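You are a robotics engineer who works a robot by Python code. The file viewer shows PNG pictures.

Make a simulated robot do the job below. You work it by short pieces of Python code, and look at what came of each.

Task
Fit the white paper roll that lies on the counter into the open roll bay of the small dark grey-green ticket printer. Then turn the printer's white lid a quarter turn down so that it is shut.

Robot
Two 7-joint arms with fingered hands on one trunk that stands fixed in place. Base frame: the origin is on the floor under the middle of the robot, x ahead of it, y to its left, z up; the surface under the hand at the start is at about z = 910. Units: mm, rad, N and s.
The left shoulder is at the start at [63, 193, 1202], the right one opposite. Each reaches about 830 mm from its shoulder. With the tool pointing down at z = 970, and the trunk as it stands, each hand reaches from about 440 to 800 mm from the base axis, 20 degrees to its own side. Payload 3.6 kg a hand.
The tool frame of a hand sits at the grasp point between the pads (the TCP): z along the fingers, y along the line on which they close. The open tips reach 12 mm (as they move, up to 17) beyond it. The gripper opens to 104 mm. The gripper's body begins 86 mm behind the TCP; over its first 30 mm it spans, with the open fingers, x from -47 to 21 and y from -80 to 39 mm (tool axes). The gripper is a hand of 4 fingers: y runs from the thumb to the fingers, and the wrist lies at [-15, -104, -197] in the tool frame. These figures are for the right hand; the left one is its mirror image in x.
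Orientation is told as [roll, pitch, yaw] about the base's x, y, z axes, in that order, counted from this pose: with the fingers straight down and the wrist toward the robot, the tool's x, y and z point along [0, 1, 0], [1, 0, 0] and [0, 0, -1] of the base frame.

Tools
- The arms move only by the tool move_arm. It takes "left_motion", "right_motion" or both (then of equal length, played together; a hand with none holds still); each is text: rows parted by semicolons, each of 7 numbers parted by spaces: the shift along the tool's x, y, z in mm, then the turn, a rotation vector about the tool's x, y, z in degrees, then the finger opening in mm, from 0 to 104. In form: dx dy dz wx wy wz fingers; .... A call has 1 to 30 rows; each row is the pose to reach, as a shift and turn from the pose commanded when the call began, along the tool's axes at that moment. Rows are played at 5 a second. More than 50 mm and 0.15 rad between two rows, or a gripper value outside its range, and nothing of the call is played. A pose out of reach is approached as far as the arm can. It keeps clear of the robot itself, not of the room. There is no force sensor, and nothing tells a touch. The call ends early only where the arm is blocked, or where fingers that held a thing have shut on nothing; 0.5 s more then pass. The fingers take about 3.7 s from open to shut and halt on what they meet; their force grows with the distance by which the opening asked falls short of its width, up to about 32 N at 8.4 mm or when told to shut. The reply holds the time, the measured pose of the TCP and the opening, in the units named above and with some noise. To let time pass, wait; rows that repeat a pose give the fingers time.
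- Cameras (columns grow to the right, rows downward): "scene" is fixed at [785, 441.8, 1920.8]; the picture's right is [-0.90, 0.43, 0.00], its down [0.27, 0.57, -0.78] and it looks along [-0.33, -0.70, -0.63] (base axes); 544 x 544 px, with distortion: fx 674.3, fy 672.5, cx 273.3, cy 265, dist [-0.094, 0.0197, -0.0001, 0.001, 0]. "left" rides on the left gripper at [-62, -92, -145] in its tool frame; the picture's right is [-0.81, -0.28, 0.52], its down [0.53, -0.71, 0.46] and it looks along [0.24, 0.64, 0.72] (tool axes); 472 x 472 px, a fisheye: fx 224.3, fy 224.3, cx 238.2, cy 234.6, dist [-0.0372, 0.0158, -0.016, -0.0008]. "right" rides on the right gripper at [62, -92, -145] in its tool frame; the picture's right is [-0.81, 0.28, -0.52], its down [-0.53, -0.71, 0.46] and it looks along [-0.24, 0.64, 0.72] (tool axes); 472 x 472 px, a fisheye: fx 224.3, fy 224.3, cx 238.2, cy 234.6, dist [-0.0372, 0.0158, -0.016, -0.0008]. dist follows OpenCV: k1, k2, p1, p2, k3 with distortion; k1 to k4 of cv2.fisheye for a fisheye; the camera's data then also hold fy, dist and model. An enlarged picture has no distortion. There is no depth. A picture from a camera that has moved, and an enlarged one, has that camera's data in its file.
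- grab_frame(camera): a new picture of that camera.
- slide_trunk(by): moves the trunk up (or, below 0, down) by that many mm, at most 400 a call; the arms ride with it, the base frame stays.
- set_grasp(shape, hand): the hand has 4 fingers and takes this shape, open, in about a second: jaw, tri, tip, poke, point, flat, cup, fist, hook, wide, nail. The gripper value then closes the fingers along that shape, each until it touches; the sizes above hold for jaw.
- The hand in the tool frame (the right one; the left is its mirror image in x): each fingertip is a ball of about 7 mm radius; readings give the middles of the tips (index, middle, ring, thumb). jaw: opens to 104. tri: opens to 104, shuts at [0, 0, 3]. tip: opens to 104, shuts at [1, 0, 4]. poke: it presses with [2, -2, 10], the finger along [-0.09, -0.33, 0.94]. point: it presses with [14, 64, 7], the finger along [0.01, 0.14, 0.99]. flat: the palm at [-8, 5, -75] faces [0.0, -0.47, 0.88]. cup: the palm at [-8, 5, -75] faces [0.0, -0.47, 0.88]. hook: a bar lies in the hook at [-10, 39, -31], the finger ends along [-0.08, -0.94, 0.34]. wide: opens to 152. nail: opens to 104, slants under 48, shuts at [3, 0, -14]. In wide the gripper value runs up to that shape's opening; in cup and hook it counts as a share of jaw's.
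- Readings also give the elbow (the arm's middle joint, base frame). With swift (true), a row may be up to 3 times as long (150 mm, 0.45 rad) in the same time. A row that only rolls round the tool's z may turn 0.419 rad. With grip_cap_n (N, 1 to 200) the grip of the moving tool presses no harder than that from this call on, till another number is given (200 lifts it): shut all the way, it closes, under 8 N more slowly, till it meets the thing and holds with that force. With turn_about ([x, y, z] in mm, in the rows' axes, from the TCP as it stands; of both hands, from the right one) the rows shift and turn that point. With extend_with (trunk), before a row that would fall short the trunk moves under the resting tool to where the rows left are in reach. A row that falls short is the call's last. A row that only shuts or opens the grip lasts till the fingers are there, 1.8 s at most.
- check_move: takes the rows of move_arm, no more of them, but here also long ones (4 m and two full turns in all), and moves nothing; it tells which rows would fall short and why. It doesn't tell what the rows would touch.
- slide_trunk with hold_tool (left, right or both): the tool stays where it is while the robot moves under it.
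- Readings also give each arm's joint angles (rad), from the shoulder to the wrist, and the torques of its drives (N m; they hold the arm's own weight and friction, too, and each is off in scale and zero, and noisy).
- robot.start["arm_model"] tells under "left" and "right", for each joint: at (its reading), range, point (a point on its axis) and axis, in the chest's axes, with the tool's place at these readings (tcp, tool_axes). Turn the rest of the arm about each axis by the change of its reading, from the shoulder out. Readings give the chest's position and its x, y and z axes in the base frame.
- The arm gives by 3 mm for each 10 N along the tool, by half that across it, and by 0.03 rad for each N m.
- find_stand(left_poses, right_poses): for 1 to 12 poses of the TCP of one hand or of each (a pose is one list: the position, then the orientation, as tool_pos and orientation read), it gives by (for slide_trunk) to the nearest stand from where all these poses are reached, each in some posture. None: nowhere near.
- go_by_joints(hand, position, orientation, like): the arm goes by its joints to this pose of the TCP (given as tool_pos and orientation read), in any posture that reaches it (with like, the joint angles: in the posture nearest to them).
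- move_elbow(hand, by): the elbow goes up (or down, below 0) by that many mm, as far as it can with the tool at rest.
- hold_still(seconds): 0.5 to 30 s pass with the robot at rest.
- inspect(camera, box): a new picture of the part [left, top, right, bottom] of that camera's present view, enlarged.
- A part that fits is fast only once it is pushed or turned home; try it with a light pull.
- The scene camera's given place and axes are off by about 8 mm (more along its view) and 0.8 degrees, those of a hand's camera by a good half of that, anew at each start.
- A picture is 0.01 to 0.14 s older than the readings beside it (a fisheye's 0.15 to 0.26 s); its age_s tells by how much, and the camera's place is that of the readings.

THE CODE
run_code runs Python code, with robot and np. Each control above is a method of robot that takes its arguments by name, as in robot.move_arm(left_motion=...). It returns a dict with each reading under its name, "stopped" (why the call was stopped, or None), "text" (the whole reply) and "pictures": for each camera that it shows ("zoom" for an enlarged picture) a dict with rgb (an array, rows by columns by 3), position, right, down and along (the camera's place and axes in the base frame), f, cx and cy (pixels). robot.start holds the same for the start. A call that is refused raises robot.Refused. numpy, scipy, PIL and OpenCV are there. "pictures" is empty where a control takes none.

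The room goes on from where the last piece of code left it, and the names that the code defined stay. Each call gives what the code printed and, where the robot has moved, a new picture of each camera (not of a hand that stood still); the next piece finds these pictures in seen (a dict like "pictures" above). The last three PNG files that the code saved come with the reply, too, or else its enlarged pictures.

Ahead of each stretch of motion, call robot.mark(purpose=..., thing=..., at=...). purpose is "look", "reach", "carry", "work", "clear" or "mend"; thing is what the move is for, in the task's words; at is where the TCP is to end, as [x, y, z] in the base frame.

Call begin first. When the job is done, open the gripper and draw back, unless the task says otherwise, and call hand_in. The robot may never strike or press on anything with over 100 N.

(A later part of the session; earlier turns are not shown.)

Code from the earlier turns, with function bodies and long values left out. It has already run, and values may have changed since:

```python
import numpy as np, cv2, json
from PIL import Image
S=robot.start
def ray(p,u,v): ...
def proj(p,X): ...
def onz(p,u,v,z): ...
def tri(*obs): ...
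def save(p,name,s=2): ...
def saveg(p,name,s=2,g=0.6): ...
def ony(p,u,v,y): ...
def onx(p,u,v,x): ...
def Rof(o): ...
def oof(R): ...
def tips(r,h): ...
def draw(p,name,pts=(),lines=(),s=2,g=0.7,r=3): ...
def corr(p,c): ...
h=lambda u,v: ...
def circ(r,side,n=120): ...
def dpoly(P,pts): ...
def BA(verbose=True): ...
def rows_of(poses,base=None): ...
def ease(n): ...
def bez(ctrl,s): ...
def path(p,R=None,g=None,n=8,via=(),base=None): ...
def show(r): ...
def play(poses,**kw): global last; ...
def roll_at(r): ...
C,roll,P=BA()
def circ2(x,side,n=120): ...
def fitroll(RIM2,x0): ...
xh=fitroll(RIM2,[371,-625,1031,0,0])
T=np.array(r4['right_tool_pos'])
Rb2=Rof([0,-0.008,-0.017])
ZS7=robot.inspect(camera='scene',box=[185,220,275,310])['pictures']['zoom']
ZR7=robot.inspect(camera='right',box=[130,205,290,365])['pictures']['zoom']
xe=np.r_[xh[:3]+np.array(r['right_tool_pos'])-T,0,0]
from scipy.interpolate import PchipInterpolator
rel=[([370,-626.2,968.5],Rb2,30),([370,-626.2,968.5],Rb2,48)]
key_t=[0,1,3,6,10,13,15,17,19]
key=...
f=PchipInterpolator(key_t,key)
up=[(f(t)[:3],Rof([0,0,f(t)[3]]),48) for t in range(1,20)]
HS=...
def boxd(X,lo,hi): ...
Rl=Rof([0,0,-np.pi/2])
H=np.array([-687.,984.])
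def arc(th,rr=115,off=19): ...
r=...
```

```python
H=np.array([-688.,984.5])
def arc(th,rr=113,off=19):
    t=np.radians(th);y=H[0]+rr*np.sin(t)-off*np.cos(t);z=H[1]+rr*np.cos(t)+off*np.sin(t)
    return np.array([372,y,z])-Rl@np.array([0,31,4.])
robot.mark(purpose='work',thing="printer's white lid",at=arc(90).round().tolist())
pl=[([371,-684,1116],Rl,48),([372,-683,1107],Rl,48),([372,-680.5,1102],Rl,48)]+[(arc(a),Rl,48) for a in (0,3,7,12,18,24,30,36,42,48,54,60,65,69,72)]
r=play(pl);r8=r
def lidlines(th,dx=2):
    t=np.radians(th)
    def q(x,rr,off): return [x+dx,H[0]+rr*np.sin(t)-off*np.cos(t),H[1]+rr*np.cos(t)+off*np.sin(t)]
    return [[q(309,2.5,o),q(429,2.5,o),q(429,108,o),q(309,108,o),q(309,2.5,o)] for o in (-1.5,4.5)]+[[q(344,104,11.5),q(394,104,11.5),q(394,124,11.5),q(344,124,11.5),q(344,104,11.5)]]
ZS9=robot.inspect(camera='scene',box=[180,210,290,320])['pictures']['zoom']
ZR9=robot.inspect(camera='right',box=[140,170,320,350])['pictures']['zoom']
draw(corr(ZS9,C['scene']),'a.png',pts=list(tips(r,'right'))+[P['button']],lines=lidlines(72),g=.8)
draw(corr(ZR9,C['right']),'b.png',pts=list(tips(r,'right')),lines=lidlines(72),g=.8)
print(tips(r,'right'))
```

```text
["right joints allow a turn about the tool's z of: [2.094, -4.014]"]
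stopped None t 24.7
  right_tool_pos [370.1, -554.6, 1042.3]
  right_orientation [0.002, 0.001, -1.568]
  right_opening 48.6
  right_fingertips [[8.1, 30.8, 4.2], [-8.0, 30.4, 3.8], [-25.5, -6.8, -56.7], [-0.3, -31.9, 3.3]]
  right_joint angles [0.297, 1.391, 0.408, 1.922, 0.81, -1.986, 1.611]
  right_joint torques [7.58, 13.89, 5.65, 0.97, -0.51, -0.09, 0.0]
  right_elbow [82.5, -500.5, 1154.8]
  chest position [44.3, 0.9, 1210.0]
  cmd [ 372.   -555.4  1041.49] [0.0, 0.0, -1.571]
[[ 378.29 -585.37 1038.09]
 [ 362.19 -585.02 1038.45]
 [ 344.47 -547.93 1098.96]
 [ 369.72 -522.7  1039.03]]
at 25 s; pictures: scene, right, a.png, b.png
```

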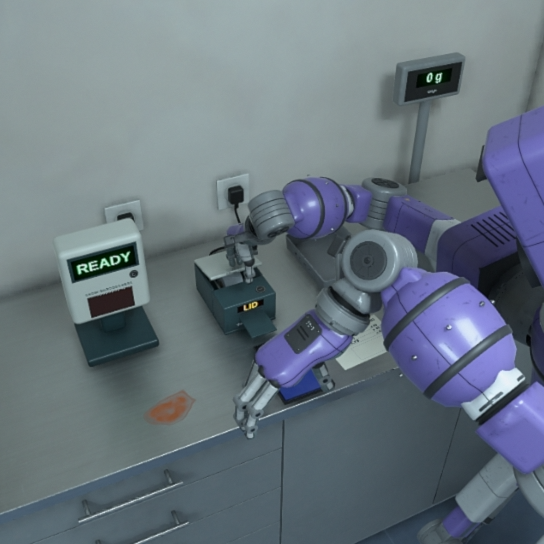

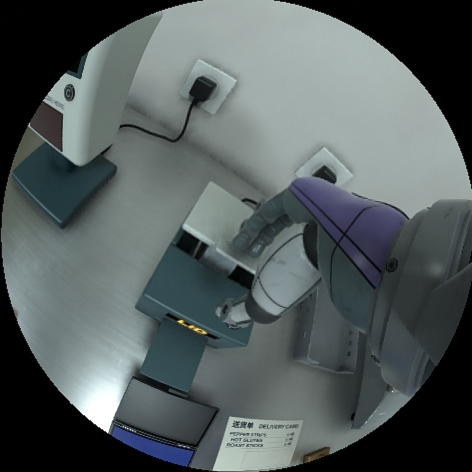

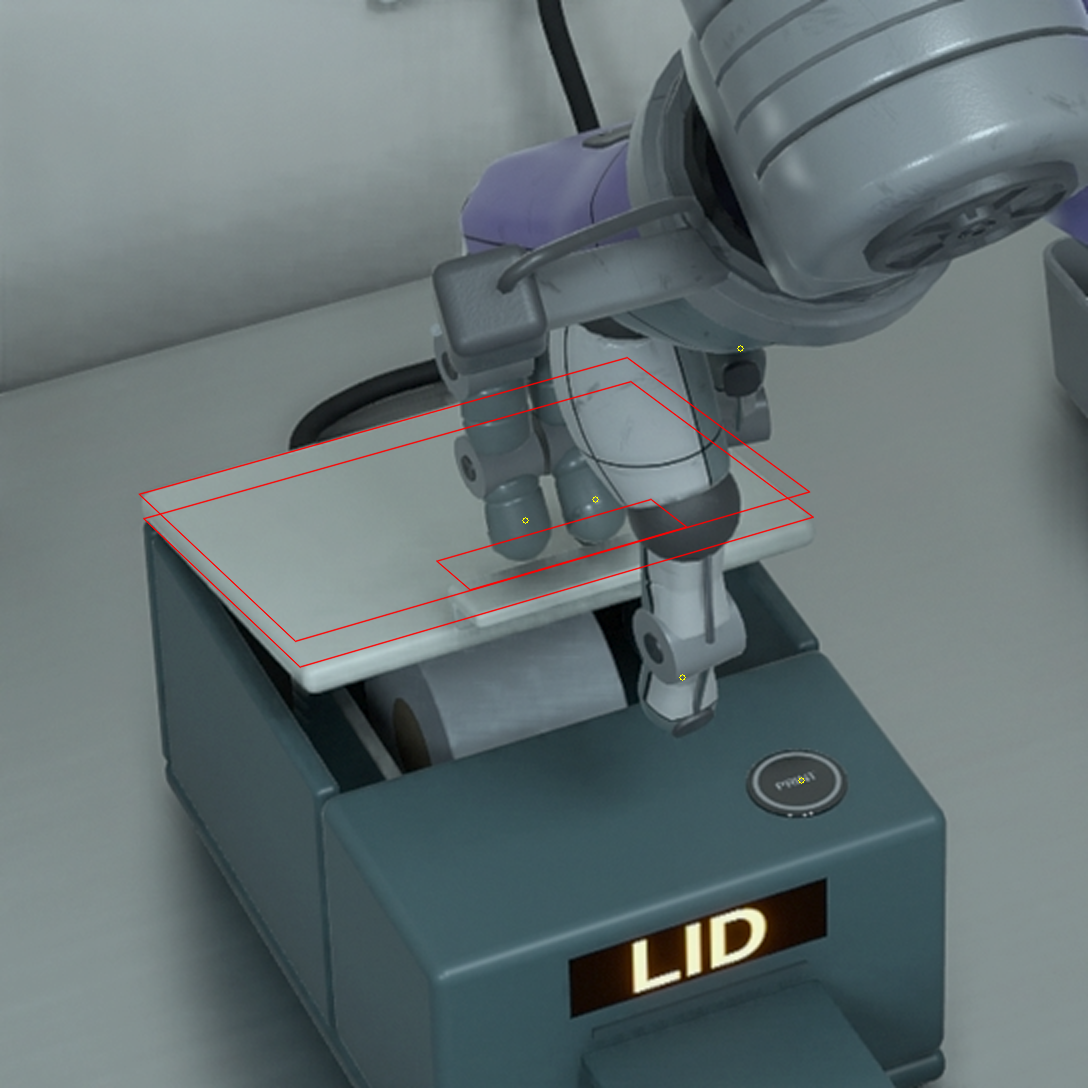

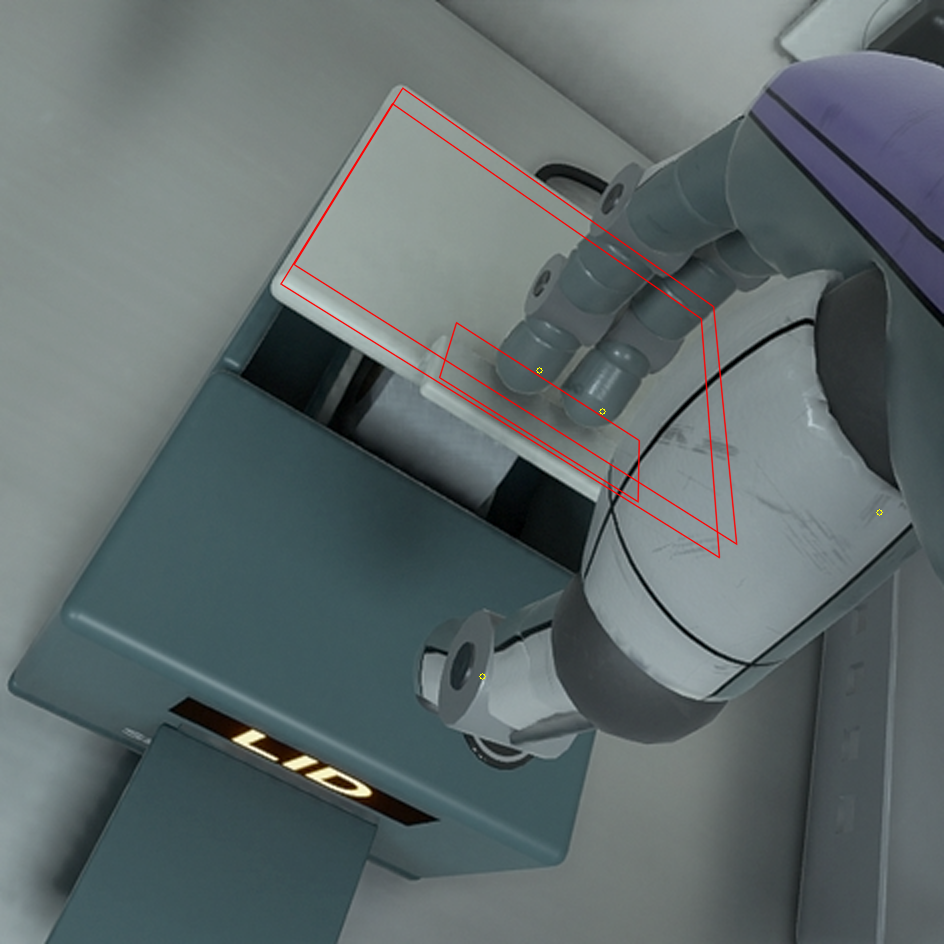

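```python
qs=corr(ZS9,C['scene']);qr=corr(ZR9,C['right'])
A=onx(qs,*h(308,692),431);print('lid lower corner',A);d=A[1:]-H;th=np.degrees(np.arctan2(d[0],d[1]))-.8;print(th,np.hypot(*d))
t=np.radians(th);e1=np.array([np.sin(t),np.cos(t)]);e2=np.array([-np.cos(t),np.sin(t)])
for n,uv in dict(tab_top=(479,611),tab_bot=(482,628),tab_rear=(447,583)).items():
    B=onx(qs,*h(*uv),396);print(n,B,(B[1:]-H)@e1,(B[1:]-H)@e2)
print(tri((qs,*h(480,618)),(qr,*h(422,390))))
for X in tips(r8,'right')[:2]: print((X[1:]-H)@e1,(X[1:]-H)@e2)
pl=[(arc(a,rr=112),Rl,48) for a in (74,77.5,81,84.5,87.5,89.5,90.7,91.3)]
print(pl[-1][0]);print(robot.check_move(right_motion=rows_of(pl))['text'])
```

```text
lid lower corner [ 431.   -580.75 1012.49]
74.57492055322864 110.84193882348107
tab_top [ 396.   -569.02 1031.29] 127.13707498383292 13.453979539166673
tab_bot [ 396.   -567.7  1027.62] 127.4390046102289 9.572512192344577
tab_rear [ 396.   -587.17 1025.46] 108.09032467551246 12.661962444199139
(array([ 395.01, -574.33, 1025.1 ]), [1.1, 1.1])
113.18281920885475 24.35868217922958
113.62258628553614 24.61930052181257
[ 372.   -544.6  1004.95]
every row is in reach
right fingertips at the last pose, as now bent (base frame): [[379.0, -575.0, 1001.0], [363.0, -574.0, 1001.0], [346.0, -537.0, 1061.0], [371.0, -512.0, 1002.0]]
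at 25 s; pictures: scene
```

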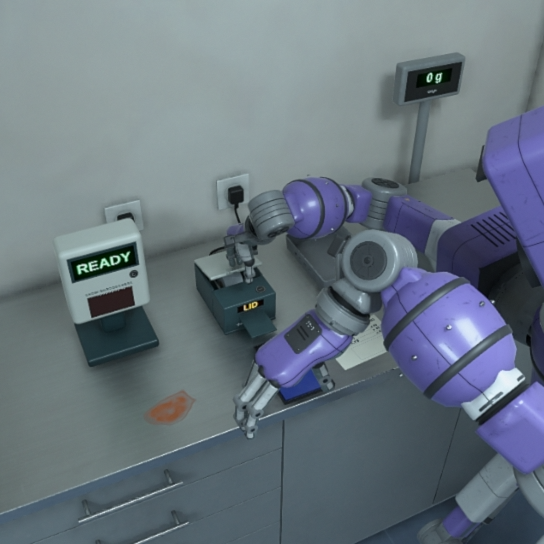

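```python
robot.mark(purpose='work',thing="printer's white lid",at=[372,-545,1005])
r=play(pl);r9=r
ZS9=robot.inspect(camera='scene',box=[185,225,285,325])['pictures']['zoom']
ZR9=robot.inspect(camera='right',box=[130,170,310,350])['pictures']['zoom']
saveg(ZS9,'a.png',g=.8);saveg(ZR9,'b.png',g=.8)
print(tips(r,'right'))
```

```text
["right joints allow a turn about the tool's z of: [2.094, -4.189]"]
stopped None t 26.5
  right_tool_pos [371.4, -545.6, 1013.2]
  right_orientation [0.01, -0.018, -1.574]
  right_opening 49.4
  right_fingertips [[8.7, 32.4, 4.1], [-8.0, 31.4, 3.2], [-25.5, -6.8, -56.7], [-0.1, -32.9, 3.0]]
  right_joint angles [0.164, 1.412, 0.421, 1.967, 0.812, -1.916, 1.726]
  right_joint torques [1.47, 7.16, 0.92, 0.9, 1.85, 0.66, -0.08]
  right_elbow [75.6, -505.1, 1158.4]
  chest position [44.5, 1.2, 1209.4]
  cmd [ 372.   -544.6  1004.95] [0.0, 0.0, -1.571]
[[ 380.04 -578.09 1009.77]
 [ 363.33 -577.03 1010.49]
 [ 345.36 -537.7  1069.51]
 [ 371.44 -512.76 1009.61]]
at 27 s; pictures: scene, right, a.png, b.png
```

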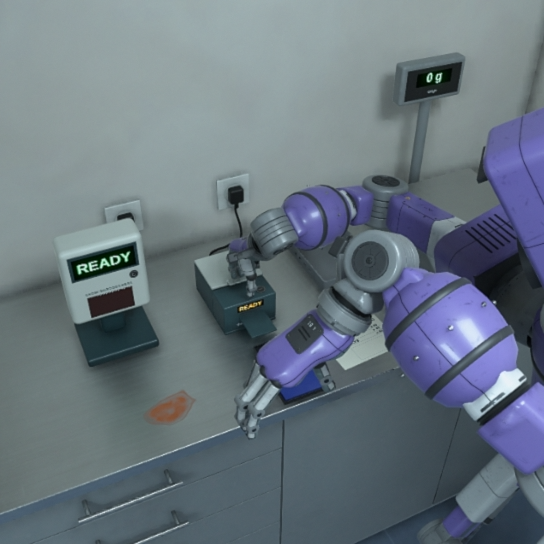

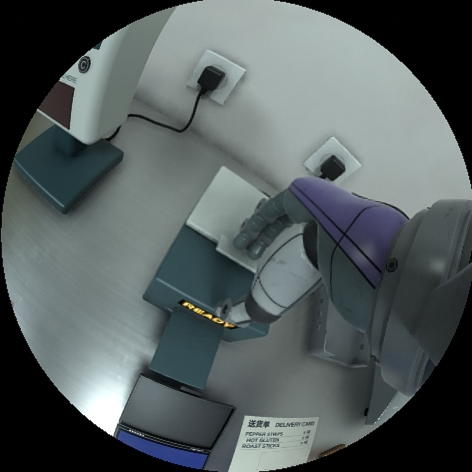

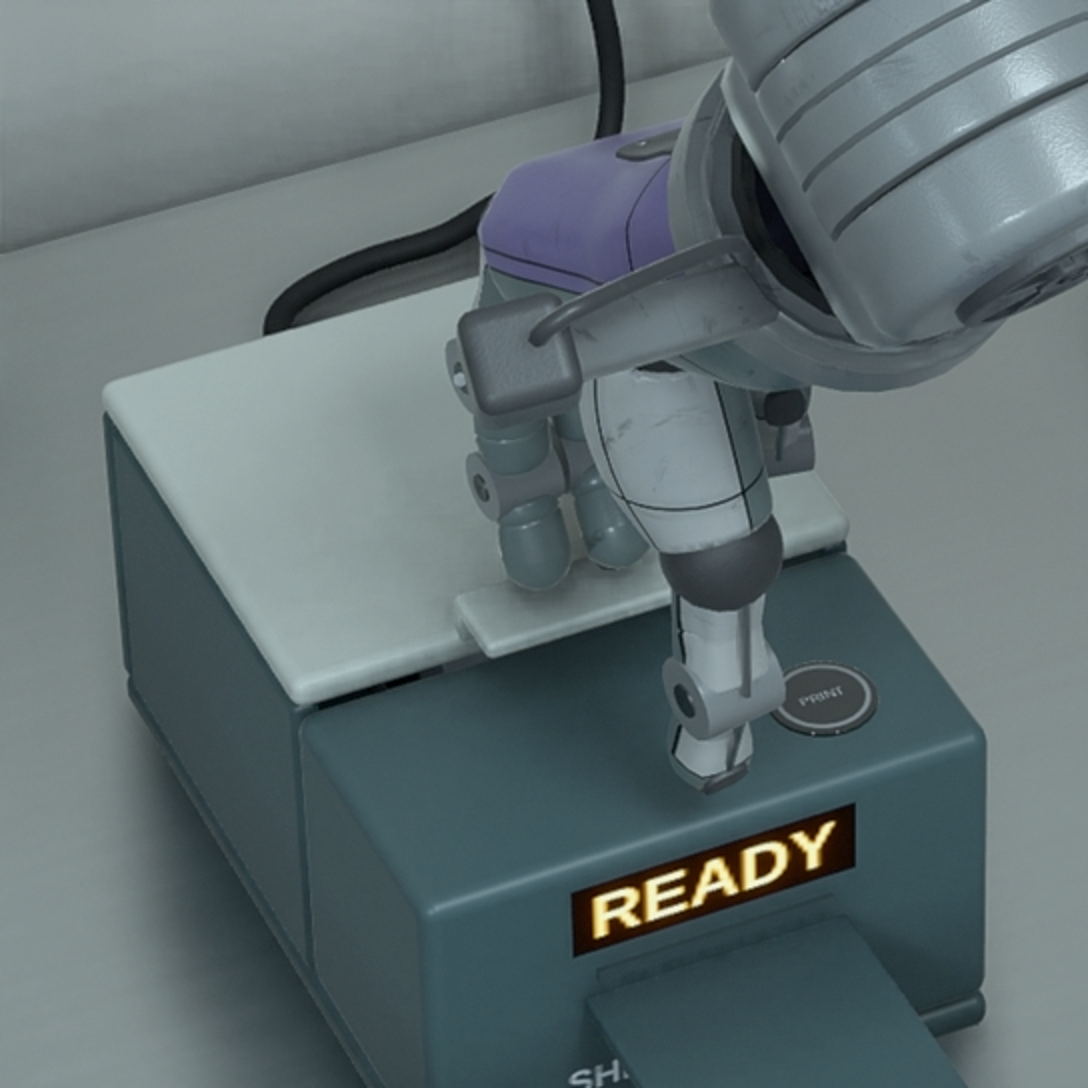

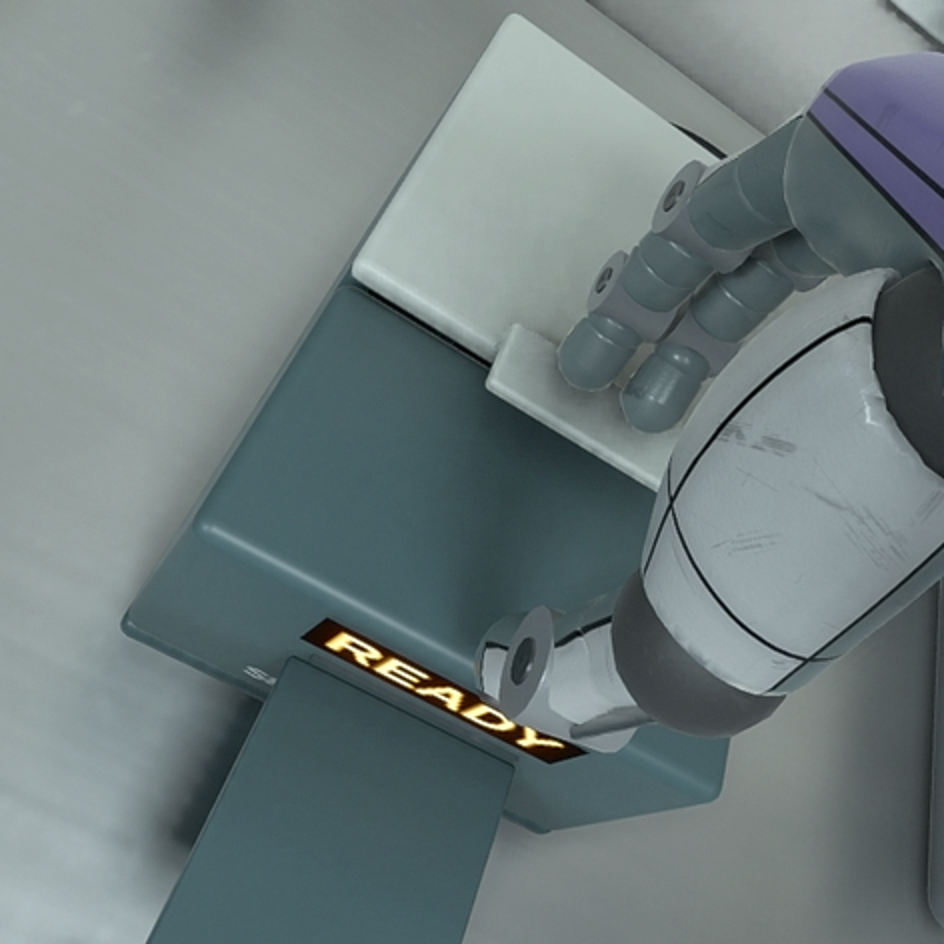

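```python
pe=[410,-525,1150]
pl=path(pe,Rof([0,0,-1.25]),104,n=10,via=[[372,-545,1080]])
pl=[(p,(Rl if i<2 else R),(48 if i<2 else 48+56*(i-1)/8)) for i,(p,R,g) in enumerate(pl)]
ck=robot.check_move(right_motion=rows_of(pl));print(ck['text'])
if 'every row is in reach' in ck['text']:
    robot.mark(purpose='clear',thing="printer's white lid",at=pe)
    r=play(pl)
    Ze=robot.inspect(camera='scene',box=[185,235,290,340])['pictures']['zoom']
    saveg(Ze,'a.png',g=.8)
    now=robot.grab_frame(camera='scene')['pictures']['scene']
    Image.fromarray(np.hstack([S['pictures']['scene']['rgb'],now['rgb']])).save('b.png')
```

```text
every row is in reach
right fingertips at the last pose, as now bent (base frame): [[427.0, -552.0, 1146.0], [411.0, -556.0, 1147.0], [383.0, -525.0, 1206.0], [399.0, -493.0, 1147.0]]
["right joints allow a turn about the tool's z of: [1.92, -2.793]"]
stopped None t 29.0
  right_tool_pos [410.1, -523.6, 1150.5]
  right_orientation [-0.001, 0.0, -1.25]
  right_opening 98.5
  right_fingertips [[9.2, 54.1, 4.0], [-8.2, 60.0, 4.1], [-25.5, -6.8, -56.7], [-0.7, -59.5, 1.2]]
  right_joint angles [0.265, 1.714, 0.538, 1.841, 1.141, -1.834, 1.412]
  right_joint torques [8.52, 12.33, 5.88, -0.58, -0.72, 0.01, -0.04]
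  right_elbow [100.3, -501.6, 1254.9]
  chest position [44.8, -0.4, 1208.9]
  cmd [ 410. -525. 1150.] [0.0, 0.0, -1.25]
at 29 s; pictures: scene, right, a.png, b.png
```

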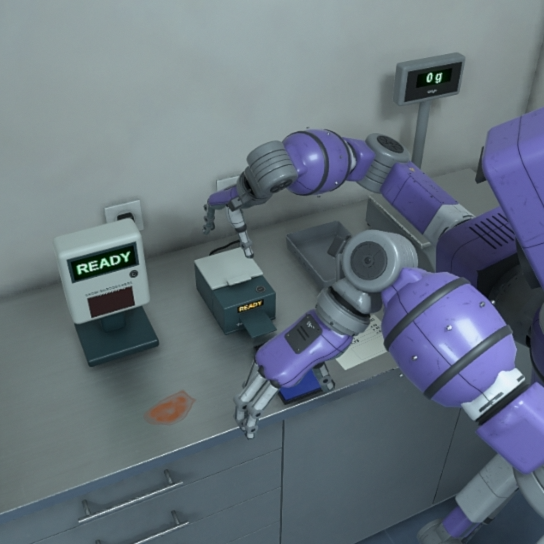

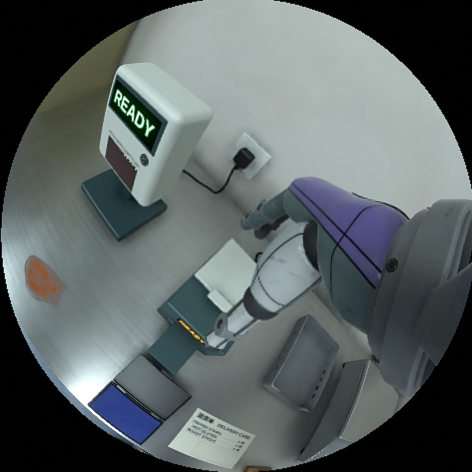

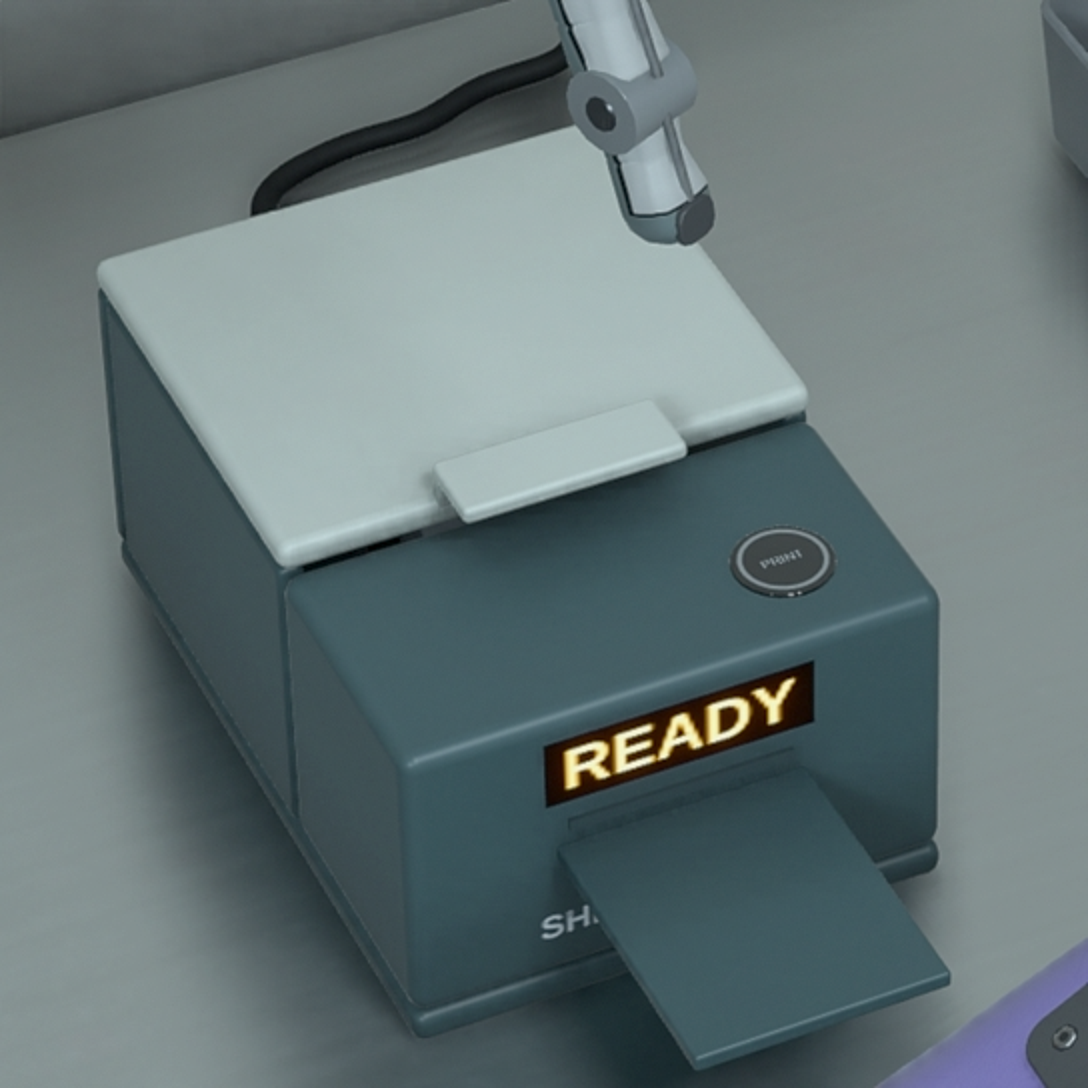

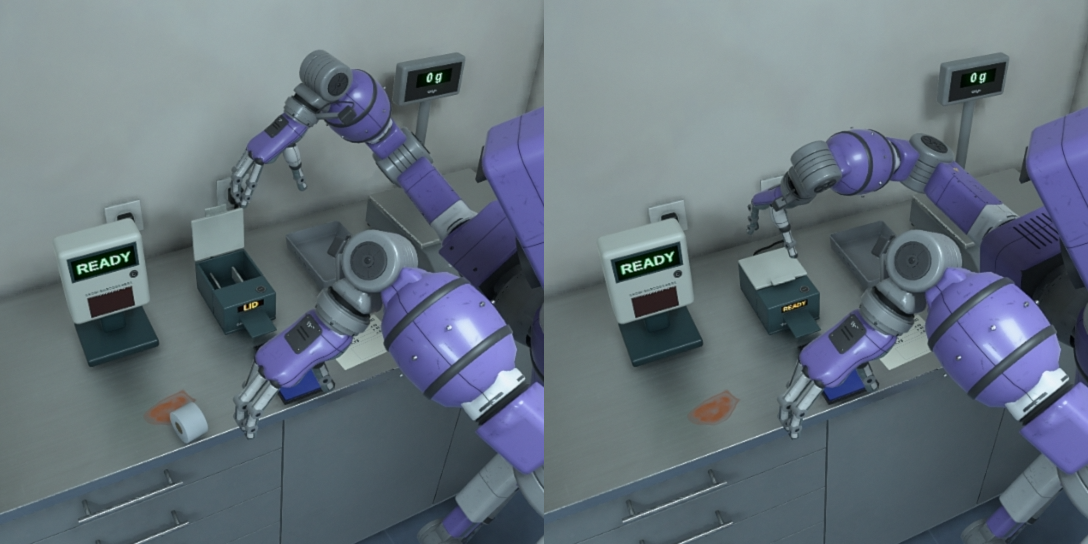

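Request:
hand_in()

```text
Handed in.
```

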